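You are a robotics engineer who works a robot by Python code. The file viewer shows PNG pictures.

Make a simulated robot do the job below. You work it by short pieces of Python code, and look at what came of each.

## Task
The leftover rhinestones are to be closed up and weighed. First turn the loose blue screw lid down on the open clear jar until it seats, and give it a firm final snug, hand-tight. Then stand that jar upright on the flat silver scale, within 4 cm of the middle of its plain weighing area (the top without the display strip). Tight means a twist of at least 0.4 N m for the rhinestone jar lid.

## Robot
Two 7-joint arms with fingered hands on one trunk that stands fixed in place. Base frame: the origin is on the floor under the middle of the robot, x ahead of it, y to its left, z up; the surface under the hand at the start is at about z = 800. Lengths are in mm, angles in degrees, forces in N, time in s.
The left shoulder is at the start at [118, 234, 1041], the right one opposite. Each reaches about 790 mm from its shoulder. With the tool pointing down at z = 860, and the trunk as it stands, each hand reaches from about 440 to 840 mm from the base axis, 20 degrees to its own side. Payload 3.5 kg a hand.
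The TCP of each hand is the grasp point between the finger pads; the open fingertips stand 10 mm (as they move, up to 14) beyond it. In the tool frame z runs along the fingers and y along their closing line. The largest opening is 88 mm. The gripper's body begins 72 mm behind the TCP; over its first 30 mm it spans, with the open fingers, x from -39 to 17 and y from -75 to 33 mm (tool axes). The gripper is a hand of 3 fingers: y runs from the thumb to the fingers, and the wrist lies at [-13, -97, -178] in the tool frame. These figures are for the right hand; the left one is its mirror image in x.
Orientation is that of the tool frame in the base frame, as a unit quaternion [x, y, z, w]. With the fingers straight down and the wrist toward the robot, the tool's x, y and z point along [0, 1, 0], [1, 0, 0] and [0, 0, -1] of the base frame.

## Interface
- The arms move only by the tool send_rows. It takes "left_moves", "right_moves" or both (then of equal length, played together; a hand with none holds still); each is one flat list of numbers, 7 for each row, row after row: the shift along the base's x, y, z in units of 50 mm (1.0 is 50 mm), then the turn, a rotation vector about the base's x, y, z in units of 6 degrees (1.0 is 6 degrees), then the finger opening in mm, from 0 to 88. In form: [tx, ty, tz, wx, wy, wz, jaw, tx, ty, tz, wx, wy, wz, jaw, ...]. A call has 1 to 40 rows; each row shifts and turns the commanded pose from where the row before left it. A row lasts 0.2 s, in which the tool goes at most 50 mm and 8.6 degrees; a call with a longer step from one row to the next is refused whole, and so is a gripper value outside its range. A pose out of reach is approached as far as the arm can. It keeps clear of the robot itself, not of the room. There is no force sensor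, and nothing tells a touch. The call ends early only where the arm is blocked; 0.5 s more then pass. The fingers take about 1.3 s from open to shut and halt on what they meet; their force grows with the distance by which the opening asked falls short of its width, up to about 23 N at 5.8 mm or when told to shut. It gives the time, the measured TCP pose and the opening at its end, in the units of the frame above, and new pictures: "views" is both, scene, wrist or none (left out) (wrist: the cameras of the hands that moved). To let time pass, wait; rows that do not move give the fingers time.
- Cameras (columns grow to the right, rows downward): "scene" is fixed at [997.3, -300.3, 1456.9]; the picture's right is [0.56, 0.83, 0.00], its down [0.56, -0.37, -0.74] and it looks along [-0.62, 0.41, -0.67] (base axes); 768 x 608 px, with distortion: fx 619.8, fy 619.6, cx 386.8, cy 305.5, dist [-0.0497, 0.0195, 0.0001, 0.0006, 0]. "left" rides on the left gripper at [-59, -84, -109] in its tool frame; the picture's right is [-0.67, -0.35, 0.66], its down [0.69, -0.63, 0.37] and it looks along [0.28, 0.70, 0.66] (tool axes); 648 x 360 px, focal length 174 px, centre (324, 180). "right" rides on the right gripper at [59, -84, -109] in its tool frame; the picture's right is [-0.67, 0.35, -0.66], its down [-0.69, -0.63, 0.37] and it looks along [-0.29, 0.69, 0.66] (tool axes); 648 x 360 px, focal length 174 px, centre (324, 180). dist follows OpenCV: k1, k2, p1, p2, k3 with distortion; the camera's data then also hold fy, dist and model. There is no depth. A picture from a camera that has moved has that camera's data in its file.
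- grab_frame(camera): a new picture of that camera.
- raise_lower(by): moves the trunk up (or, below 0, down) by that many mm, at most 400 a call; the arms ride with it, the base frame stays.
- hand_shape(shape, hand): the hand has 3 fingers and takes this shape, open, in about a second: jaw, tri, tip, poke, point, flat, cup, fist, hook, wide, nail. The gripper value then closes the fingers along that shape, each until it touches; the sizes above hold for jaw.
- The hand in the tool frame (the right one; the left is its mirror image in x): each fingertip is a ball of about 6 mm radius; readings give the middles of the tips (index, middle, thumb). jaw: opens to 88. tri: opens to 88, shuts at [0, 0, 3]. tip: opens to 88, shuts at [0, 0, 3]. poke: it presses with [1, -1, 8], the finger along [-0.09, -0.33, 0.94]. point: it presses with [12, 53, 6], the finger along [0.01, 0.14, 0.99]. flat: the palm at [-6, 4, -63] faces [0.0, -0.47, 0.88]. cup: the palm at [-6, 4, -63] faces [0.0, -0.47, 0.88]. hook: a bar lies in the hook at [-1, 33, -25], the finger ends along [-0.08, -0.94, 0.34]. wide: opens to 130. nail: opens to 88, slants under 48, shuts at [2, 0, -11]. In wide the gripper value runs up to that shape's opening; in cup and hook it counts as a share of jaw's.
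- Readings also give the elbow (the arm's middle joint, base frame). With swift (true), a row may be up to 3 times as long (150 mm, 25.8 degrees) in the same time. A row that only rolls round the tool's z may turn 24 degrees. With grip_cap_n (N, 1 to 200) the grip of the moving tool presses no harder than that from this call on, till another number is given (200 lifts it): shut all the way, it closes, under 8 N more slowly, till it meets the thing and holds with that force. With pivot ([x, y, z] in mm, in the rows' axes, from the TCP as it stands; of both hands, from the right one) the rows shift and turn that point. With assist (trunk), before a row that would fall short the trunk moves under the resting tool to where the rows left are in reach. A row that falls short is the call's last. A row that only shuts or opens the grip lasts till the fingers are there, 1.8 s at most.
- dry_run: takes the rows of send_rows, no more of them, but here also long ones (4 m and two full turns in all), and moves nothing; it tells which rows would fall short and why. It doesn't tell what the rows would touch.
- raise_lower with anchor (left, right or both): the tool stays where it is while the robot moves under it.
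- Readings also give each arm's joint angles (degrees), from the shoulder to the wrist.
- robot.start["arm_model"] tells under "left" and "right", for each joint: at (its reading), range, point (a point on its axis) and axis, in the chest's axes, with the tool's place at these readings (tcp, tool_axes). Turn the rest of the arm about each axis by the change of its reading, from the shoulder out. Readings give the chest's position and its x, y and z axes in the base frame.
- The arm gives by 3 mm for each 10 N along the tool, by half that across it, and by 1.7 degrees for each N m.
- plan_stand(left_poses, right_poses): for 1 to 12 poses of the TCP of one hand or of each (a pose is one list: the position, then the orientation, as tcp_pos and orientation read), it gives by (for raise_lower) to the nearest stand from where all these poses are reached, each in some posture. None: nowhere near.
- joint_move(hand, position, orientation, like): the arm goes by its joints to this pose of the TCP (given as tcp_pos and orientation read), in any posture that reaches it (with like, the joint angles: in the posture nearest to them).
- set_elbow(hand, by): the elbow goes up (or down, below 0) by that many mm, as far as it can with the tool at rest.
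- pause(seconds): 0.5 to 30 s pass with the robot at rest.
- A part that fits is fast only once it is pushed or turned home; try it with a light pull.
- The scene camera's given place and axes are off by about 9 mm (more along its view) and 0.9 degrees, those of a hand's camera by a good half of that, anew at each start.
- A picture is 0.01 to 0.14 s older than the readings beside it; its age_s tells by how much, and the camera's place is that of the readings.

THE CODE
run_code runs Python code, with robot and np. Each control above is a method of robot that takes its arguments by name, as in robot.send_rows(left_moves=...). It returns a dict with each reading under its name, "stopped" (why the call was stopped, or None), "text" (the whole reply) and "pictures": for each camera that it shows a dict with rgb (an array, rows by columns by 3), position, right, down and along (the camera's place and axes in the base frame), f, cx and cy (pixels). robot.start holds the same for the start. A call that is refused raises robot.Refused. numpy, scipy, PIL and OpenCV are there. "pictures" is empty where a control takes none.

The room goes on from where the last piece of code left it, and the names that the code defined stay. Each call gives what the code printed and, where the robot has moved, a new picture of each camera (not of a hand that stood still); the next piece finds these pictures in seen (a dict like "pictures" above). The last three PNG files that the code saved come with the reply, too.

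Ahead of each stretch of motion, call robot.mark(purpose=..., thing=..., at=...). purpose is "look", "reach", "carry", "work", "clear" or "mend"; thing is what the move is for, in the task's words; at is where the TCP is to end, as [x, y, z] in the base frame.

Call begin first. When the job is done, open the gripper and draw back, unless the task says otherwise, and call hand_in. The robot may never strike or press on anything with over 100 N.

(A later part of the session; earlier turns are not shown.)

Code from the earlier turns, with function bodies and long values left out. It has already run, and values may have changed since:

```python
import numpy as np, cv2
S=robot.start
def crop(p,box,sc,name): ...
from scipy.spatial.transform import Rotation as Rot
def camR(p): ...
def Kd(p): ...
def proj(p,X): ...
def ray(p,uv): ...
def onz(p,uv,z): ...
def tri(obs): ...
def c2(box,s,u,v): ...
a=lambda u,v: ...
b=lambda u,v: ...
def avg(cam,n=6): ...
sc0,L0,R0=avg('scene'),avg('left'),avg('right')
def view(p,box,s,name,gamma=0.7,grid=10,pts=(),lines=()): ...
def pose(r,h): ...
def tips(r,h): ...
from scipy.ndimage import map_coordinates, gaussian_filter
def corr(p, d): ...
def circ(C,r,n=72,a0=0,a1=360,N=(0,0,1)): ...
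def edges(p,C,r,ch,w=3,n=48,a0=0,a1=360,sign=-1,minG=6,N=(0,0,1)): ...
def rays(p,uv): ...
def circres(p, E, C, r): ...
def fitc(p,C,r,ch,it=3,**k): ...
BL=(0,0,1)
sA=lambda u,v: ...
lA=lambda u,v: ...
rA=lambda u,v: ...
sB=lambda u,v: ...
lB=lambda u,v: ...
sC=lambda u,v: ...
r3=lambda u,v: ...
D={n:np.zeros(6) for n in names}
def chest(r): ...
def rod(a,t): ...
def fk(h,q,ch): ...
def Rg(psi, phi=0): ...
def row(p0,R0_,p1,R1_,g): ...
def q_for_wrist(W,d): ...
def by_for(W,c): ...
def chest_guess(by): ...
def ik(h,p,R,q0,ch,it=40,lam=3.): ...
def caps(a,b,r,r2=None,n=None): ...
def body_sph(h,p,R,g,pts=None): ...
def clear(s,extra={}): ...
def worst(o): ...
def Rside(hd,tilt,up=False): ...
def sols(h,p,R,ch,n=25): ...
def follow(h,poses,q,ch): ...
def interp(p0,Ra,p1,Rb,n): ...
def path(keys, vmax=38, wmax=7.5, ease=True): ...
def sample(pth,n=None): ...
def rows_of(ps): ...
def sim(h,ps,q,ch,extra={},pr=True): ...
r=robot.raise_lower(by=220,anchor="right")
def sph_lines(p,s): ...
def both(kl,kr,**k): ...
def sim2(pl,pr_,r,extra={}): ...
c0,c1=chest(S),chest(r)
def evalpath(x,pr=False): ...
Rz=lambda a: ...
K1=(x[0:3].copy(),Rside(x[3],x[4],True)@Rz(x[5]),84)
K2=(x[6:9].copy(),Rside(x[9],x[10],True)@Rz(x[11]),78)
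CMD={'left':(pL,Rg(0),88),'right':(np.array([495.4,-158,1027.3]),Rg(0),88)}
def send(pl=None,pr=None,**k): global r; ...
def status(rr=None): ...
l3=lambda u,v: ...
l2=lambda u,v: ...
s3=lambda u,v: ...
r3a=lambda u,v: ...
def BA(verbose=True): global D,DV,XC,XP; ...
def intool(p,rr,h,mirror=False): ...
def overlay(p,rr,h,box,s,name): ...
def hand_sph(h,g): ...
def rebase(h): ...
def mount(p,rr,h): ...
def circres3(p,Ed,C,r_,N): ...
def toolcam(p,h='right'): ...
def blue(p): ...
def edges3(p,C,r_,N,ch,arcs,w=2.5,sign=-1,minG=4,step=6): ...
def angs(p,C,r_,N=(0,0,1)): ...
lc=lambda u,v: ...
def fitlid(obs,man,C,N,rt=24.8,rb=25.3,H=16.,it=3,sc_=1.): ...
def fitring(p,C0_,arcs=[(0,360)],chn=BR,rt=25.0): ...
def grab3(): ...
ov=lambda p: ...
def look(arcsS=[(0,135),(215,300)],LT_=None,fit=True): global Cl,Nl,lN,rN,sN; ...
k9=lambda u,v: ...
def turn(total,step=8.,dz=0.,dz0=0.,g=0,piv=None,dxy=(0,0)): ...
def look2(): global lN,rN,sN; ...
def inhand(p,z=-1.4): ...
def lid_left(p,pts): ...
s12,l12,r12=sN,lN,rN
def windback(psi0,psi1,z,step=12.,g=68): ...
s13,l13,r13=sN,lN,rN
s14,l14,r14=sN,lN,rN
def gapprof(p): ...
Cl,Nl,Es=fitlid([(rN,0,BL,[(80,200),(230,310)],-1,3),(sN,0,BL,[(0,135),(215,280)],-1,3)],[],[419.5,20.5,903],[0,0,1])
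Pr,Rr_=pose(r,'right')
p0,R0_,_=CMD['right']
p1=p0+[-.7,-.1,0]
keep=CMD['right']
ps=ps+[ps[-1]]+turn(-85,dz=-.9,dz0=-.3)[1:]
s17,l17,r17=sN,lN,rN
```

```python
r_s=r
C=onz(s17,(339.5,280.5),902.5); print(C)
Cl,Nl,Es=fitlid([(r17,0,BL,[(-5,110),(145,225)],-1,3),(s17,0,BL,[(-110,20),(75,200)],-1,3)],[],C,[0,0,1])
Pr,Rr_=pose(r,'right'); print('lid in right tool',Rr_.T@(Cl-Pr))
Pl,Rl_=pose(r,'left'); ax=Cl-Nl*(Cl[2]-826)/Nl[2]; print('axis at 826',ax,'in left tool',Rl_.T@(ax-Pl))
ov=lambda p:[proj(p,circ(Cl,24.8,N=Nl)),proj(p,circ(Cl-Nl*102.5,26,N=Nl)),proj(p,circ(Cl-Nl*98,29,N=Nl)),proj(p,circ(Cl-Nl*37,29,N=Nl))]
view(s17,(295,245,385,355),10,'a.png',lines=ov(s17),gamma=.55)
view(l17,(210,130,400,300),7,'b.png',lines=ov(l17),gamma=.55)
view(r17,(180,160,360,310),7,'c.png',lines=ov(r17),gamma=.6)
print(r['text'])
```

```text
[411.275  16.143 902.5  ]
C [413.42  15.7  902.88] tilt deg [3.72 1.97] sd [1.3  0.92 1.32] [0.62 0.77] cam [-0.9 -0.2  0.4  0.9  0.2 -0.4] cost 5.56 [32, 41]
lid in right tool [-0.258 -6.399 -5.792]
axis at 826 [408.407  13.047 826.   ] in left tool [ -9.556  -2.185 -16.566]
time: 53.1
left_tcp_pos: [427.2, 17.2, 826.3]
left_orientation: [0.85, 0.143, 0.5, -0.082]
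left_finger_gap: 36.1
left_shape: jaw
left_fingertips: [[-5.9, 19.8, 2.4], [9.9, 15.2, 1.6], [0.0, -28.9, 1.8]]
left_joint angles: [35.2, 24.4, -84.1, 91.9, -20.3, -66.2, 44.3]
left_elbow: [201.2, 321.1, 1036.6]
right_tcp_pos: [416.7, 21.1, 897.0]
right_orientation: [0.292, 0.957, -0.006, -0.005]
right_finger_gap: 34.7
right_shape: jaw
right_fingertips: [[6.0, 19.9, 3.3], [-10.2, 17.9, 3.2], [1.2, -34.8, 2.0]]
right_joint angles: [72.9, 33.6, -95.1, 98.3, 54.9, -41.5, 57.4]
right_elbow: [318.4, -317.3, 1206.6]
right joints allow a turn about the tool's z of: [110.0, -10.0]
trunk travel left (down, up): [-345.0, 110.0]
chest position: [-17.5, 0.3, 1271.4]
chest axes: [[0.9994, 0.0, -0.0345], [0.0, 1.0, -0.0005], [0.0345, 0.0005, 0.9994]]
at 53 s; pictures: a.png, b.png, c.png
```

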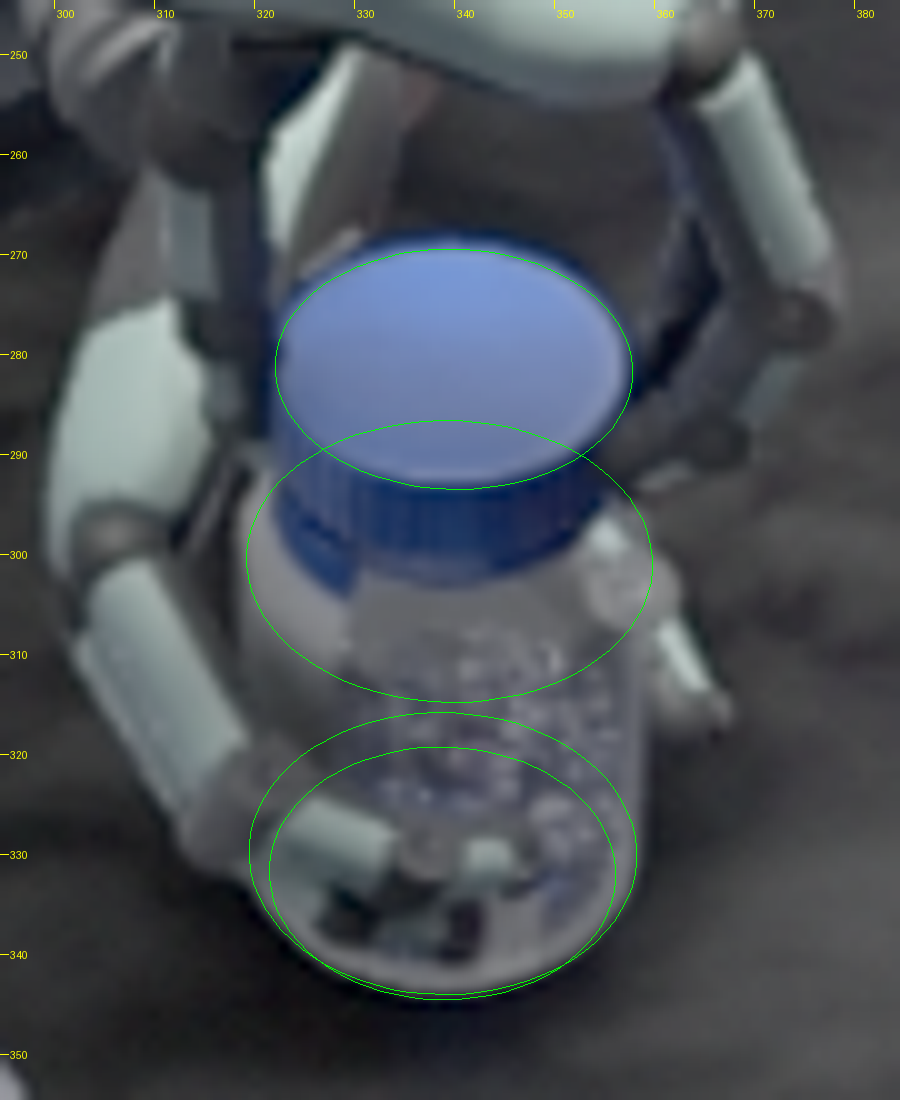

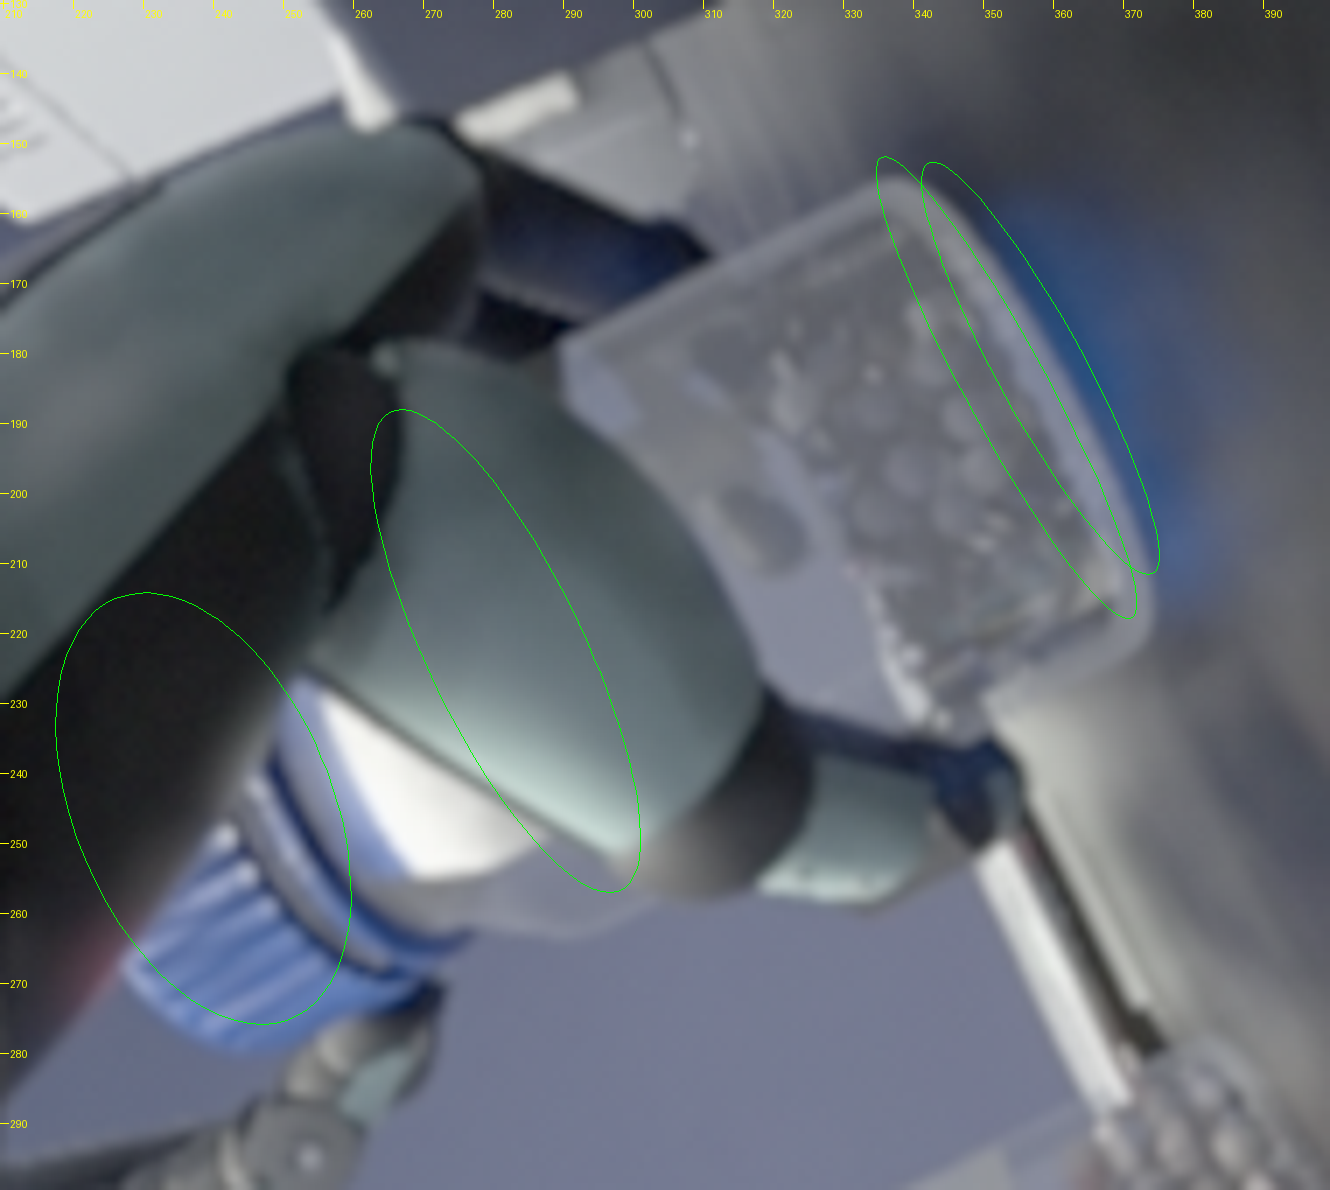

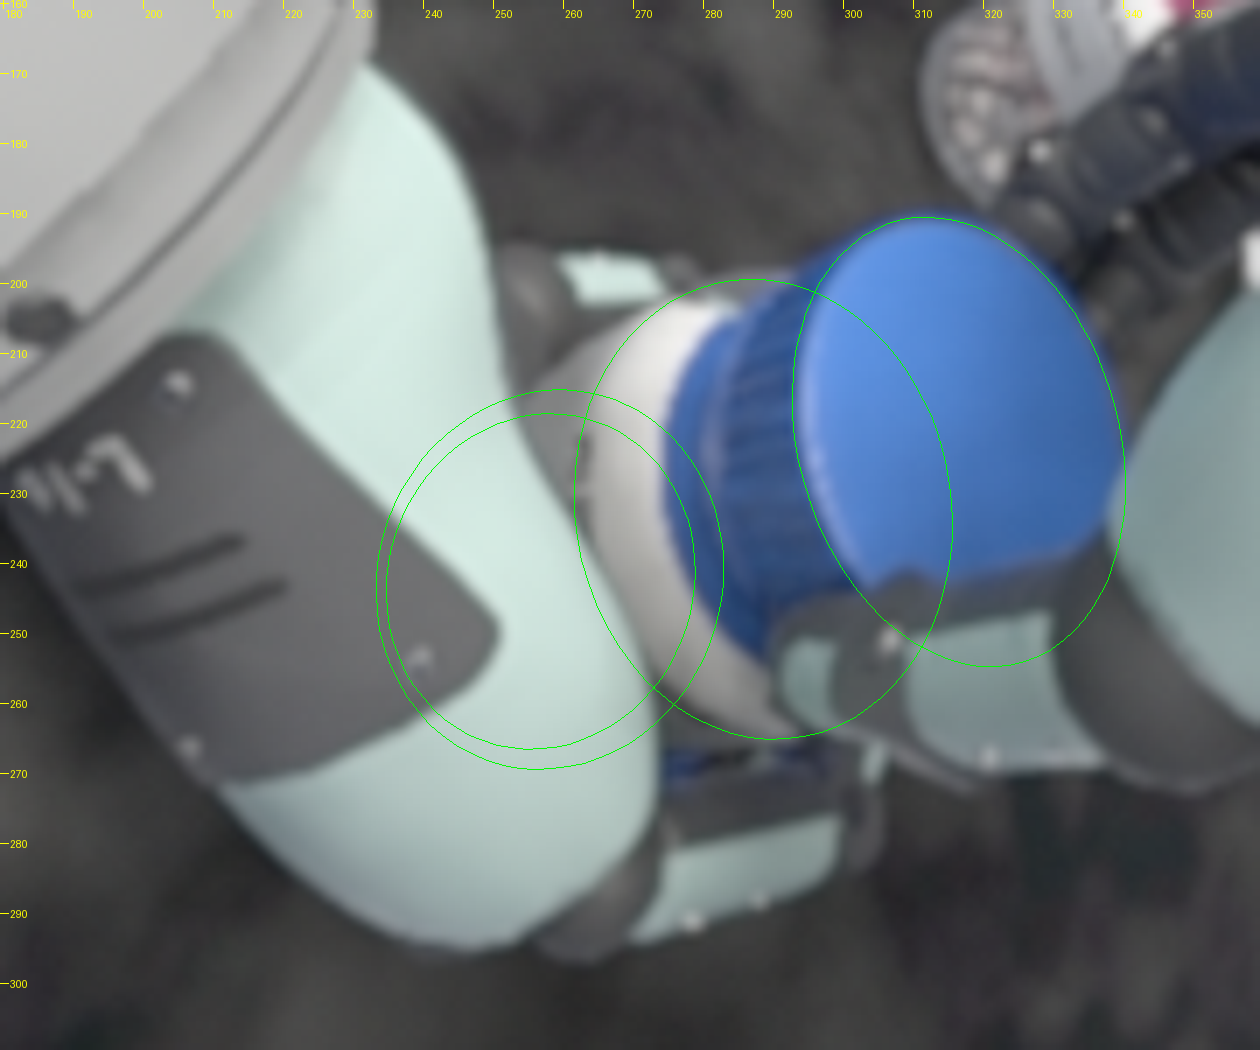

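```python
ps=turn(-14,step=3.5,piv=np.array([-1,-2.5,0]),dxy=(-7,-4.5))
robot.mark(purpose="work",thing="blue screw lid (final snug)",at=ps[-1][0].round(1).tolist())
send(pr=ps); print(r['right_fingertips'],r['left_fingertips'])
s18,l18,r18=grab3()
for h,p in (('left',l18),('right',r18)):
    p=robot.grab_frame(camera=h)['pictures'][h]; Rt_=camR(p).T@camR(intool(L0 if h=='left' else R0,S,h)); print(h,'by camera pose',np.degrees(Rot.from_matrix(Rt_@CMD[h][1].T).as_rotvec()).round(2))
Cl,Nl,Es=fitlid([(r18,0,BL,[(-20,95),(130,210)],-1,4),(s18,0,BL,[(-110,5),(65,190)],-1,4)],[],Cl+[-3,-2,0],[0,0,1])
view(s18,(295,245,385,355),10,'a.png',gamma=.55); view(l18,(210,130,400,300),7,'b.png',gamma=.55); view(r18,(180,160,360,310),7,'c.png',gamma=.6)
```

```text
left [426.9  17.  825.8] err [ 4.4  2.3 -0.2] [-0.36 -0.15 -0.98] gap 34.1 q [35.2, 24.5, -84.0, 92.4, -20.1, -66.5, 44.1] el [200.2, 320.4, 1034.1]
right [411.5  17.8 898.8] err [-0.4  2.1  2.2] [-0.08  0.66  1.1 ] gap 34.7 q [67.7, 33.4, -90.1, 103.4, 47.8, -57.7, 78.8] el [310.7, -319.9, 1180.2]
[[5.1, 18.8, 3.1], [-10.1, 19.3, 3.0], [-2.5, -34.3, 1.5]] [[-4.1, 19.4, 2.2], [9.2, 13.4, 1.4], [-0.2, -24.7, 1.9]]
scene diff 0.7962375217013888
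left diff 7.2580632716049385
right diff 5.077356252857796
left by camera pose [-0.27  0.01 -0.94]
right by camera pose [-0.12  0.67  1.18]
C [408.19  10.98 903.7 ] tilt deg [3.44 1.75] sd [1.03 0.8  1.08] [0.6  0.74] cam [-0.4 -0.1  0.2  0.4  0.1 -0.2] cost 3.86 [32, 38]
at 54 s; pictures: scene, right, a.png, b.png, c.png
```

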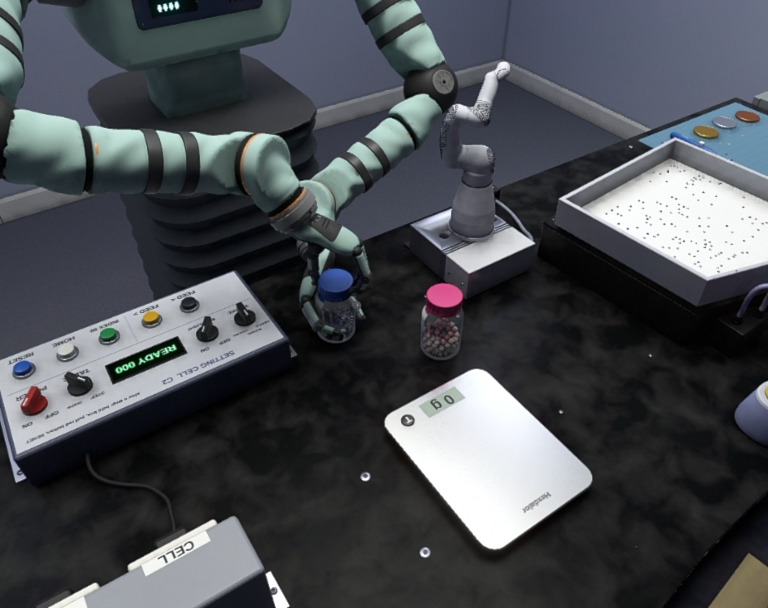

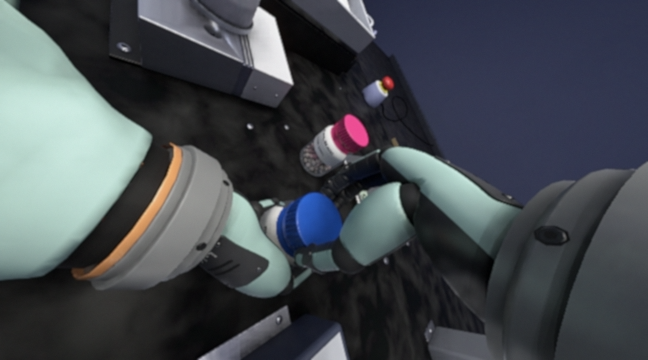

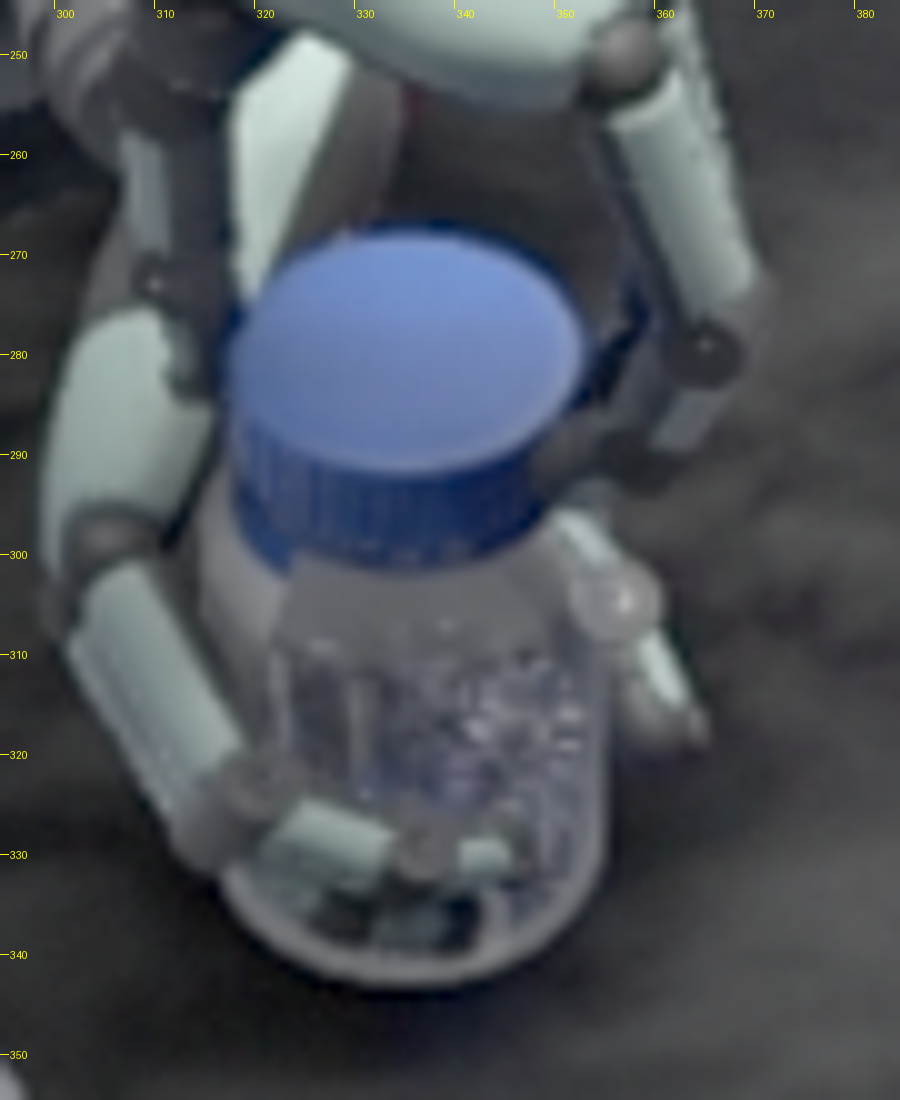

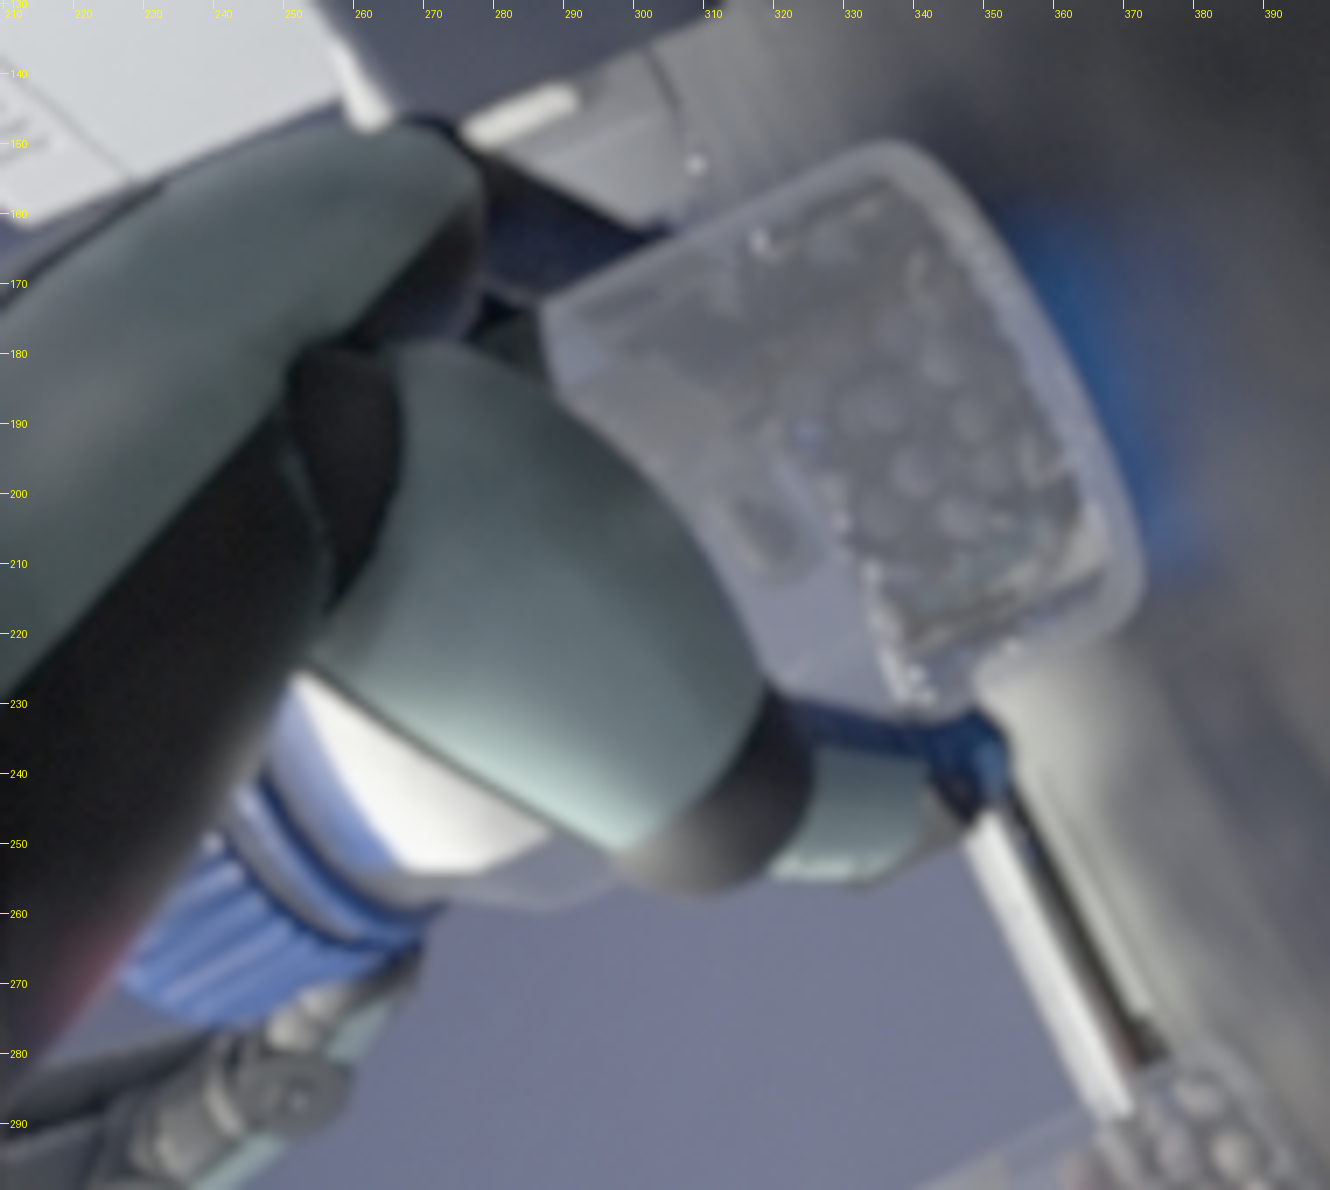

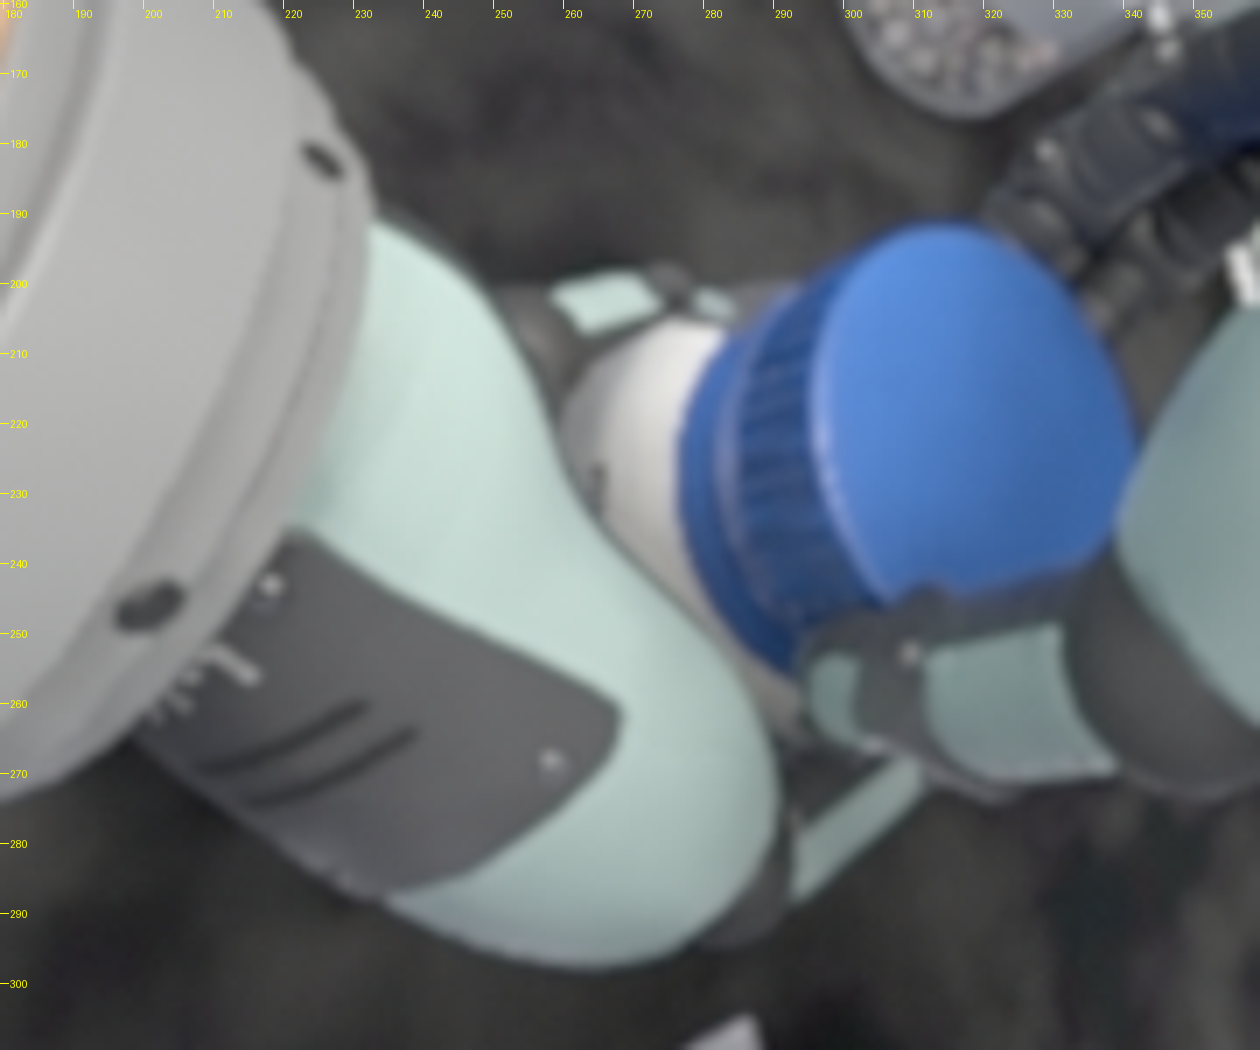

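```python
keep=CMD['right']; p0,R0_,_=keep
pre=[keep,(p0+[-2,-1,-2.5],R0_,0),(p0+[-4,-2,-4.5],R0_,0)]; CMD['right']=pre[-1]
ps=pre+turn(-10,step=3.5,piv=np.array([-1,-3,0]))[1:]; CMD['right']=keep
robot.mark(purpose="work",thing="blue screw lid (final snug)",at=ps[-1][0].round(1).tolist())
send(pr=ps); print(r['right_fingertips'],r['left_fingertips'])
s19,l19,r19=grab3()
def camerr():
    for h in ('left','right'):
        p=robot.grab_frame(camera=h)['pictures'][h]; Rt_=camR(p).T@camR(intool(L0 if h=='left' else R0,S,h)); print(h,'by camera pose',np.degrees(Rot.from_matrix(Rt_@CMD[h][1].T).as_rotvec()).round(2))
camerr()
Cl,Nl,Es=fitlid([(r19,0,BL,[(-30,85),(120,200)],-1,4),(s19,0,BL,[(-120,-5),(55,180)],-1,4)],[],Cl+[-3,-2,-1],[0,0,1])
view(s19,(295,245,385,355),10,'a.png',gamma=.55); view(l19,(210,130,400,300),7,'b.png',gamma=.55); view(r19,(180,160,360,310),7,'c.png',gamma=.6)
```

```text
left [426.1  17.4 825.5] err [ 3.6  2.7 -0.5] [-0.25 -0.33 -1.34] gap 32.0 q [35.3, 24.5, -84.2, 92.2, -20.5, -66.3, 44.2] el [201.3, 321.7, 1035.8]
right [407.6  14.2 896.4] err [-0.8  0.8  4.3] [ 0.2  -0.11  1.36] gap 35.5 q [64.2, 31.9, -87.4, 105.0, 45.6, -68.9, 90.9] el [304.6, -320.3, 1161.7]
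[[5.1, 18.8, 3.1], [-10.1, 19.3, 3.0], [-4.4, -34.2, 1.2]] [[-5.2, 17.9, 1.8], [9.3, 12.9, 1.7], [-0.2, -24.7, 1.9]]
scene diff 0.7974710743329678
left diff 2.6555569844535896
right diff 3.5429255258344763
left by camera pose [-0.27 -0.3  -1.35]
right by camera pose [0.08 0.2  1.46]
C [403.95   9.13 902.32] tilt deg [ 1.81 -0.03] sd [1.04 0.78 1.04] [0.64 0.74] cam [-0.4 -0.1  0.2  0.4  0.1 -0.2] cost 2.04 [32, 39]
at 56 s; pictures: scene, right, a.png, b.png, c.png
```

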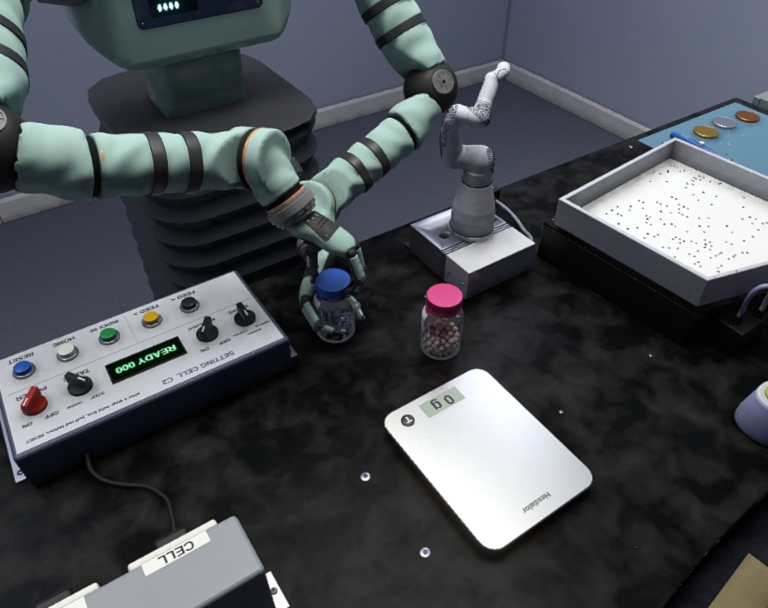

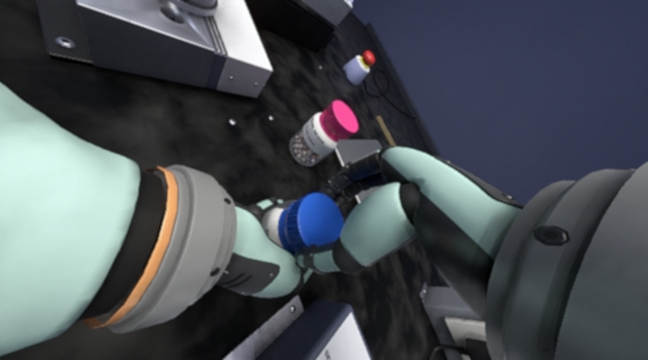

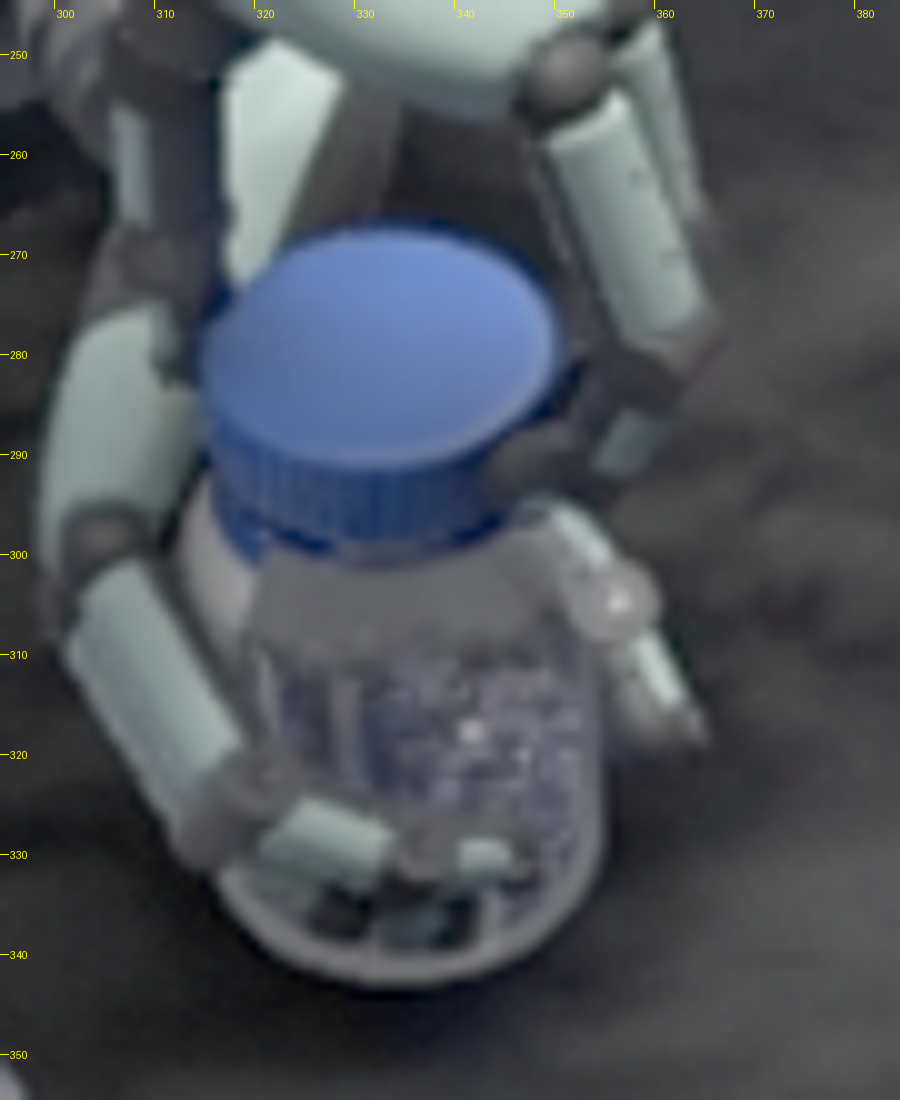

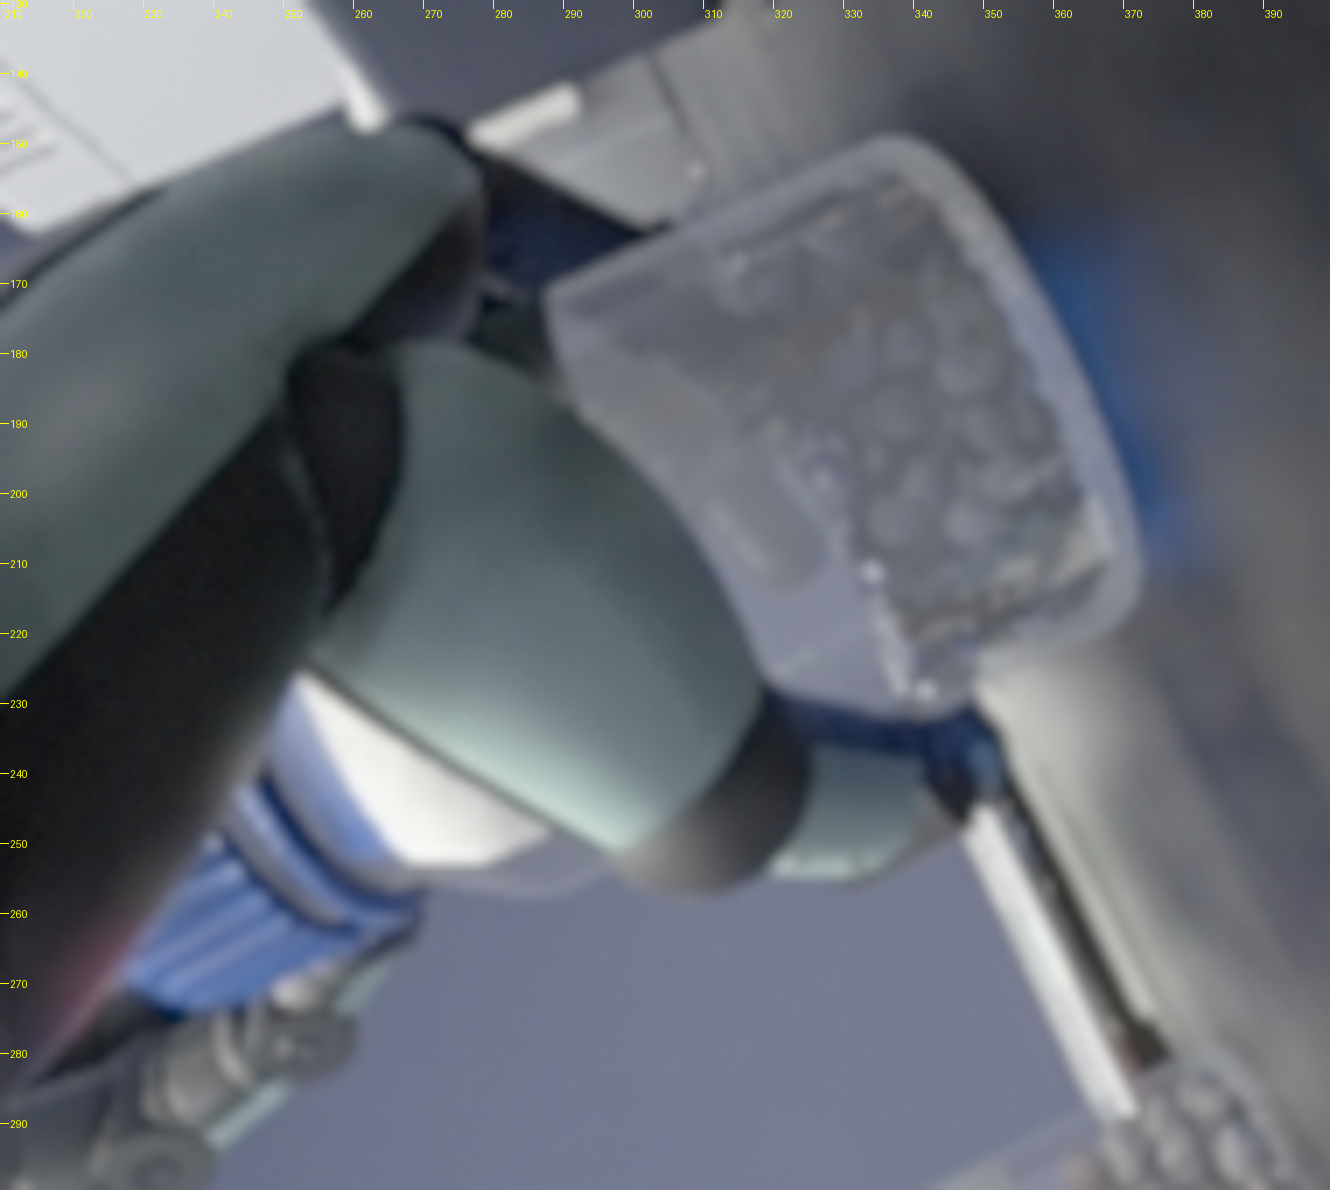

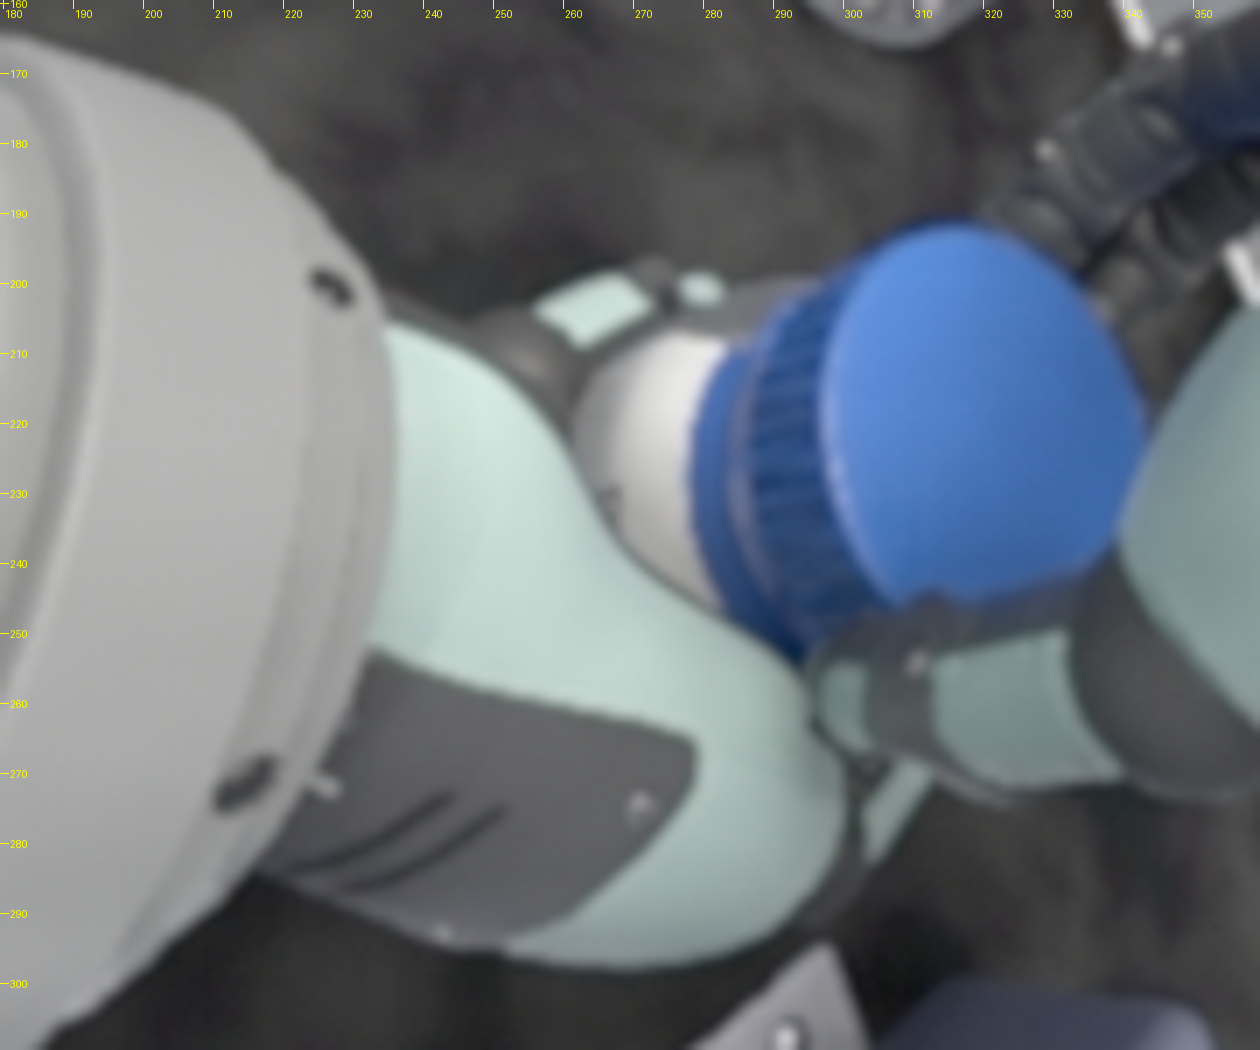

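```python
r_t=r
SC=np.array([onz(corr(sc0,D['scene']),sA(*u),819.2) for u in [(52,318),(545,45),(1140,625),(610,1000)]]); print(SC.round(1),SC.mean(0), XP['d2'],XP['d3'])
pl0,Rl0,_=CMD['left']; pr0,Rr0,_=CMD['right']; print(pr0,np.degrees(np.arctan2(Rr0[1,1],Rr0[0,1])))
h20=np.array([np.cos(np.radians(20)),np.sin(np.radians(20)),0])
MID=np.array([560,30,945.]); PARK=np.array([480,320,1365.])
kr=[(pr0,Rr0,0),(pr0+h20*12+[0,0,14],Rr0,0),(pr0+h20*70+[0,0,32],Rr0,0),(MID,Rg(31),0)]
pr_=sample(path(kr,vmax=24))
kl=[(pl0,Rl0,88),(pl0+[-22,8,22],Rl0,88),(np.array([385,95,930.]),Rside(24,34,True),88),(K2[0]+[-5,0,0],K2[1],88),(K1[0],K1[1],88),(PARK,Rg(0),88)]
pl=sample(path(kl,vmax=42,wmax=8))
lead=5; pl=[pl[0]]*lead+pl; pr_=pr_+[pr_[-1]]*(len(pl)-len(pr_))
def sim3(pl,pr_,r):
    ql,qr=np.array(r['left_joint angles']),np.array(r['right_joint angles']); ch=chest(r)
    for (p,R,g),(p2,R2,g2) in zip(pl,pr_):
        ql,ok=ik('left',p,R,ql,ch); qr,ok2=ik('right',p2,R2,qr,ch); a_=fk('left',ql,ch)[2]; b_=fk('right',qr,ch)[2]
        sl,sr=body_sph('left',p,R,g,a_),body_sph('right',p2,R2,48,b_); c=p2+[-2,-2,0]; jar=caps(c-[0,0,20],c-[0,0,82],27,29,6); o=clear(jar); o.pop('table')
        print(p.round(),ql.round(),ok,a_[3].round(),worst(clear(sl)),'|',p2.round(),ok2,worst(o),'arms',round(clear(sl,{'o':sr})['o']),'jar',round(clear(sl,{'o':jar})['o']))
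    return ql,qr
ql,qr=sim3(pl,pr_,r)
c1=chest(r)
for t in np.linspace(0,1,6)[1:]:
    cc=(c1[0]+(c0[0]-c1[0])*t,Rot.from_euler('y',np.radians(2+14.5*t)).as_matrix()); p_=PARK-[0,0,220*t]
    ql,ok=ik('left',p_,Rg(0),ql,cc); qr,ok2=ik('right',MID,Rg(31),qr,cc); a_=fk('left',ql,cc)[2]; b_=fk('right',qr,cc)[2]
    print(ql.round(),ok,a_[3].round(),worst(clear(body_sph('left',p_,Rg(0),88,a_))),qr.round(),ok2,b_[3].round(),worst(clear(body_sph('right',MID,Rg(31),48,b_))))
print(follow('right',interp(MID,Rg(31),[716,48,915],Rg(22),5),qr,cc)[-1])
print(robot.dry_run(left_moves=rows_of(pl),right_moves=rows_of(pr_))['text'],len(pl))
```

```text
[[587.7 -32.4 819.2]
 [584.7 133.5 819.2]
 [805.2 131.8 819.2]
 [805.2 -32.4 819.2]] [695.701  50.124 819.2  ] [621.813  19.904 819.522] [621.13   80.909 819.24 ]
[408.388  13.381 892.1  ] 30.999999999999986
[423.  15. 826.] [ 35.  23. -84.  92. -19. -68.  44.] True [ 197.  316. 1031.] ('table', 15) | [408.  13. 892.] True ('ctrl', 64) arms 10 jar 10
[423.  15. 826.] [ 35.  23. -84.  92. -19. -68.  44.] True [ 197.  316. 1031.] ('table', 15) | [415.  16. 902.] True ('ctrl', 67) arms 21 jar 11
[423.  15. 826.] [ 35.  23. -84.  92. -19. -68.  44.] True [ 197.  316. 1031.] ('table', 15) | [433.  23. 913.] True ('pink', 71) arms 43 jar 12
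[423.  15. 826.] [ 35.  23. -84.  92. -19. -68.  44.] True [ 197.  316. 1031.] ('table', 15) | [452.  32. 918.] True ('pink', 52) arms 64 jar 19
[423.  15. 826.] [ 35.  23. -84.  92. -19. -68.  44.] True [ 197.  316. 1031.] ('table', 15) | [473.  37. 924.] True ('pink', 37) arms 84 jar 34
[423.  15. 826.] [ 35.  23. -84.  92. -19. -68.  44.] True [ 197.  316. 1031.] ('table', 15) | [494.  37. 930.] True ('pink', 30) arms 97 jar 45
[406.  19. 840.] [ 33.  25. -83.  98. -18. -71.  42.] True [ 190.  328. 1030.] ('table', 29) | [515.  36. 935.] True ('pink', 28) arms 102 jar 67
[393.  41. 872.] [ 32.  31. -81. 109. -12. -76.  39.] True [ 183.  356. 1038.] ('ctrl', 55) | [537.  34. 940.] True ('pink', 32) arms 100 jar 87
[387.  71. 900.] [ 31.  37. -78. 118.  -7. -79.  37.] True [ 178.  386. 1052.] ('model', 78) | [553.  32. 944.] True ('scale', 24) arms 106 jar 103
[385.  96. 932.] [ 31.  43. -74. 126.   0. -82.  36.] True [ 176.  411. 1069.] ('model', 77) | [560.  30. 945.] True ('scale', 21) arms 98 jar 114
[390. 108. 966.] [ 34.  49. -68. 133.  15. -80.  35.] True [ 185.  432. 1098.] ('model', 57) | [560.  30. 945.] True ('scale', 21) arms 64 jar 119
[ 400.  117. 1002.] [ 39.  54. -61. 136.  31. -77.  35.] True [ 198.  449. 1134.] ('model', 48) | [560.  30. 945.] True ('scale', 21) arms 34 jar 127
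[ 410.  125. 1038.] [ 45.  60. -56. 136.  47. -72.  34.] True [ 208.  465. 1176.] ('model', 52) | [560.  30. 945.] True ('scale', 21) arms 21 jar 143
[ 418.  134. 1076.] [ 51.  64. -52. 135.  62. -72.  36.] True [ 215.  472. 1211.] ('model', 51) | [560.  30. 945.] True ('scale', 21) arms 32 jar 168
[ 424.  142. 1116.] [ 59.  66. -50. 134.  74. -80.  44.] True [ 226.  469. 1242.] ('model', 58) | [560.  30. 945.] True ('scale', 21) arms 58 jar 197
[ 429.  150. 1156.] [ 66.  68. -49. 132.  86. -86.  51.] True [ 234.  466. 1274.] ('model', 82) | [560.  30. 945.] True ('scale', 21) arms 91 jar 229
[ 434.  159. 1195.] [ 74.  69. -49. 127.  97. -92.  57.] True [ 238.  461. 1305.] ('model', 113) | [560.  30. 945.] True ('scale', 21) arms 115 jar 264
[ 440.  171. 1231.] [ 81.  70. -50. 121. 108. -97.  62.] True [ 239.  457. 1332.] ('model', 137) | [560.  30. 945.] True ('scale', 21) arms 145 jar 298
[ 448.  190. 1264.] [  85.   73.  -50.  117.  113. -100.   66.] True [ 230.  460. 1351.] ('model', 154) | [560.  30. 945.] True ('scale', 21) arms 184 jar 334
[ 456.  217. 1295.] [  88.   76.  -50.  113.  117. -103.   69.] True [ 218.  465. 1366.] ('model', 170) | [560.  30. 945.] True ('scale', 21) arms 228 jar 373
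[ 463.  248. 1321.] [  91.   78.  -50.  108.  120. -106.   71.] True [ 205.  471. 1376.] ('model', 187) | [560.  30. 945.] True ('scale', 21) arms 274 jar 412
[ 471.  281. 1344.] [  93.   81.  -51.  102.  123. -108.   72.] True [ 195.  475. 1383.] ('model', 205) | [560.  30. 945.] True ('scale', 21) arms 319 jar 449
[ 477.  307. 1359.] [  94.   82.  -51.   97.  124. -110.   72.] True [ 190.  477. 1387.] ('model', 219) | [560.  30. 945.] True ('scale', 21) arms 353 jar 477
[ 480.  320. 1365.] [  94.   82.  -51.   95.  124. -111.   72.] True [ 188.  477. 1389.] ('model', 226) | [560.  30. 945.] True ('scale', 21) arms 360 jar 490
[  97.   85.  -50.   98.  127. -113.   74.] True [ 194.  482. 1342.] ('model', 184) [ 83.  29. -82.  79.  72. -58.  65.] True [ 350. -277. 1187.] ('pink', 83)
[ 100.   88.  -49.  100.  129. -114.   76.] True [ 200.  487. 1295.] ('model', 143) [ 89.  34. -79.  87.  76. -65.  69.] True [ 367. -290. 1166.] ('pink', 83)
[ 103.   91.  -47.  103.  131. -116.   78.] True [ 206.  491. 1248.] ('model', 103) [ 96.  38. -77.  93.  82. -71.  73.] True [ 382. -299. 1145.] ('pink', 83)
[ 106.   93.  -46.  105.  134. -118.   80.] True [ 213.  494. 1201.] ('model', 67) [103.  41. -74.  97.  88. -77.  75.] True [ 395. -304. 1124.] ('pink', 83)
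[ 109.   96.  -45.  107.  137. -120.   82.] True [ 220.  497. 1153.] ('model', 42) [110.  44. -72.  99.  95. -82.  77.] True [ 407. -307. 1103.] ('pink', 83)
(array([109.544,  20.406, -69.883,  44.897,  92.82 , -72.924,  49.449]), True)
every row is in reach
left fingertips at the last pose, as now bent (base frame): [[499.0, 314.0, 1363.0], [494.0, 328.0, 1363.0], [456.0, 319.0, 1363.0]]
right fingertips at the last pose, as now bent (base frame): [[574.0, 46.0, 942.0], [582.0, 33.0, 942.0], [534.0, 11.0, 943.0]] 24
at 56 s; pictures: scene
```

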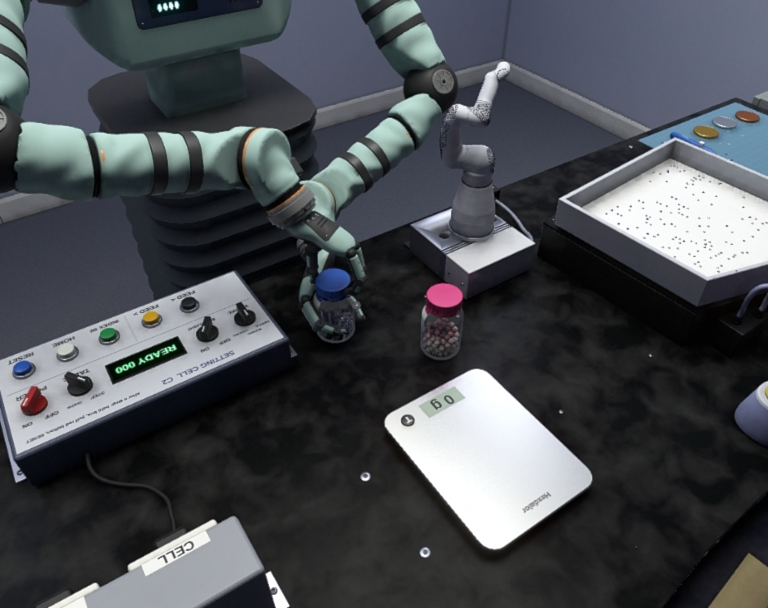

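```python
robot.mark(purpose="clear",thing="closed jar (left hand lets go)",at=pl0.round(1).tolist())
send(pl=[CMD['left'],(pl0,Rl0,88)]); print(r['right_fingertips'],r['left_fingertips'])
s20,l20,r20=grab3(); camerr()
Cl,Nl,Es=fitlid([(r20,0,BL,[(-30,85),(120,200)],-1,4),(s20,0,BL,[(-120,-5),(55,180)],-1,4)],[],Cl+[2,2,-1],[0,0,1])
Pr,Rr_=pose(r,'right'); print('lid in right tool',Rr_.T@(Cl-Pr))
view(s20,(295,245,385,355),10,'a.png',gamma=.55); view(l20,(210,130,400,300),7,'b.png',gamma=.55); view(r20,(180,160,360,310),7,'c.png',gamma=.6)
```

```text
left [424.6  14.6 827.1] err [ 2.1 -0.1  1.1] [ 0.06  0.12 -0.16] gap 87.6 q [34.7, 23.7, -83.5, 92.3, -19.1, -68.0, 43.4] el [199.1, 318.5, 1028.9]
right [407.8  15.1 896.3] err [-0.6  1.7  4.2] [ 0.23 -0.52  0.08] gap 34.7 q [63.6, 31.5, -87.0, 105.0, 44.8, -70.2, 92.8] el [302.8, -321.9, 1158.0]
[[3.7, 20.8, 3.2], [-10.0, 20.1, 2.3], [0.3, -32.4, 2.7]] [[-5.2, 49.1, 2.2], [9.2, 48.3, 4.1], [-0.4, -51.0, 0.2]]
scene diff 0.7979086714181286
left diff 1.1201245999085505
right diff 4.012827217649749
left by camera pose [ 0.1   0.05 -0.09]
right by camera pose [ 0.32 -0.34  0.07]
C [406.41  11.73 903.35] tilt deg [0.05 0.2 ] sd [0.98 0.78 1.01] [0.64 0.76] cam [-0.2 -0.1  0.2  0.2  0.1 -0.2] cost 3.36 [31, 39]
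lid in right tool [-2.173 -2.86  -7.073]
at 59 s; pictures: scene, left, a.png, b.png, c.png
```

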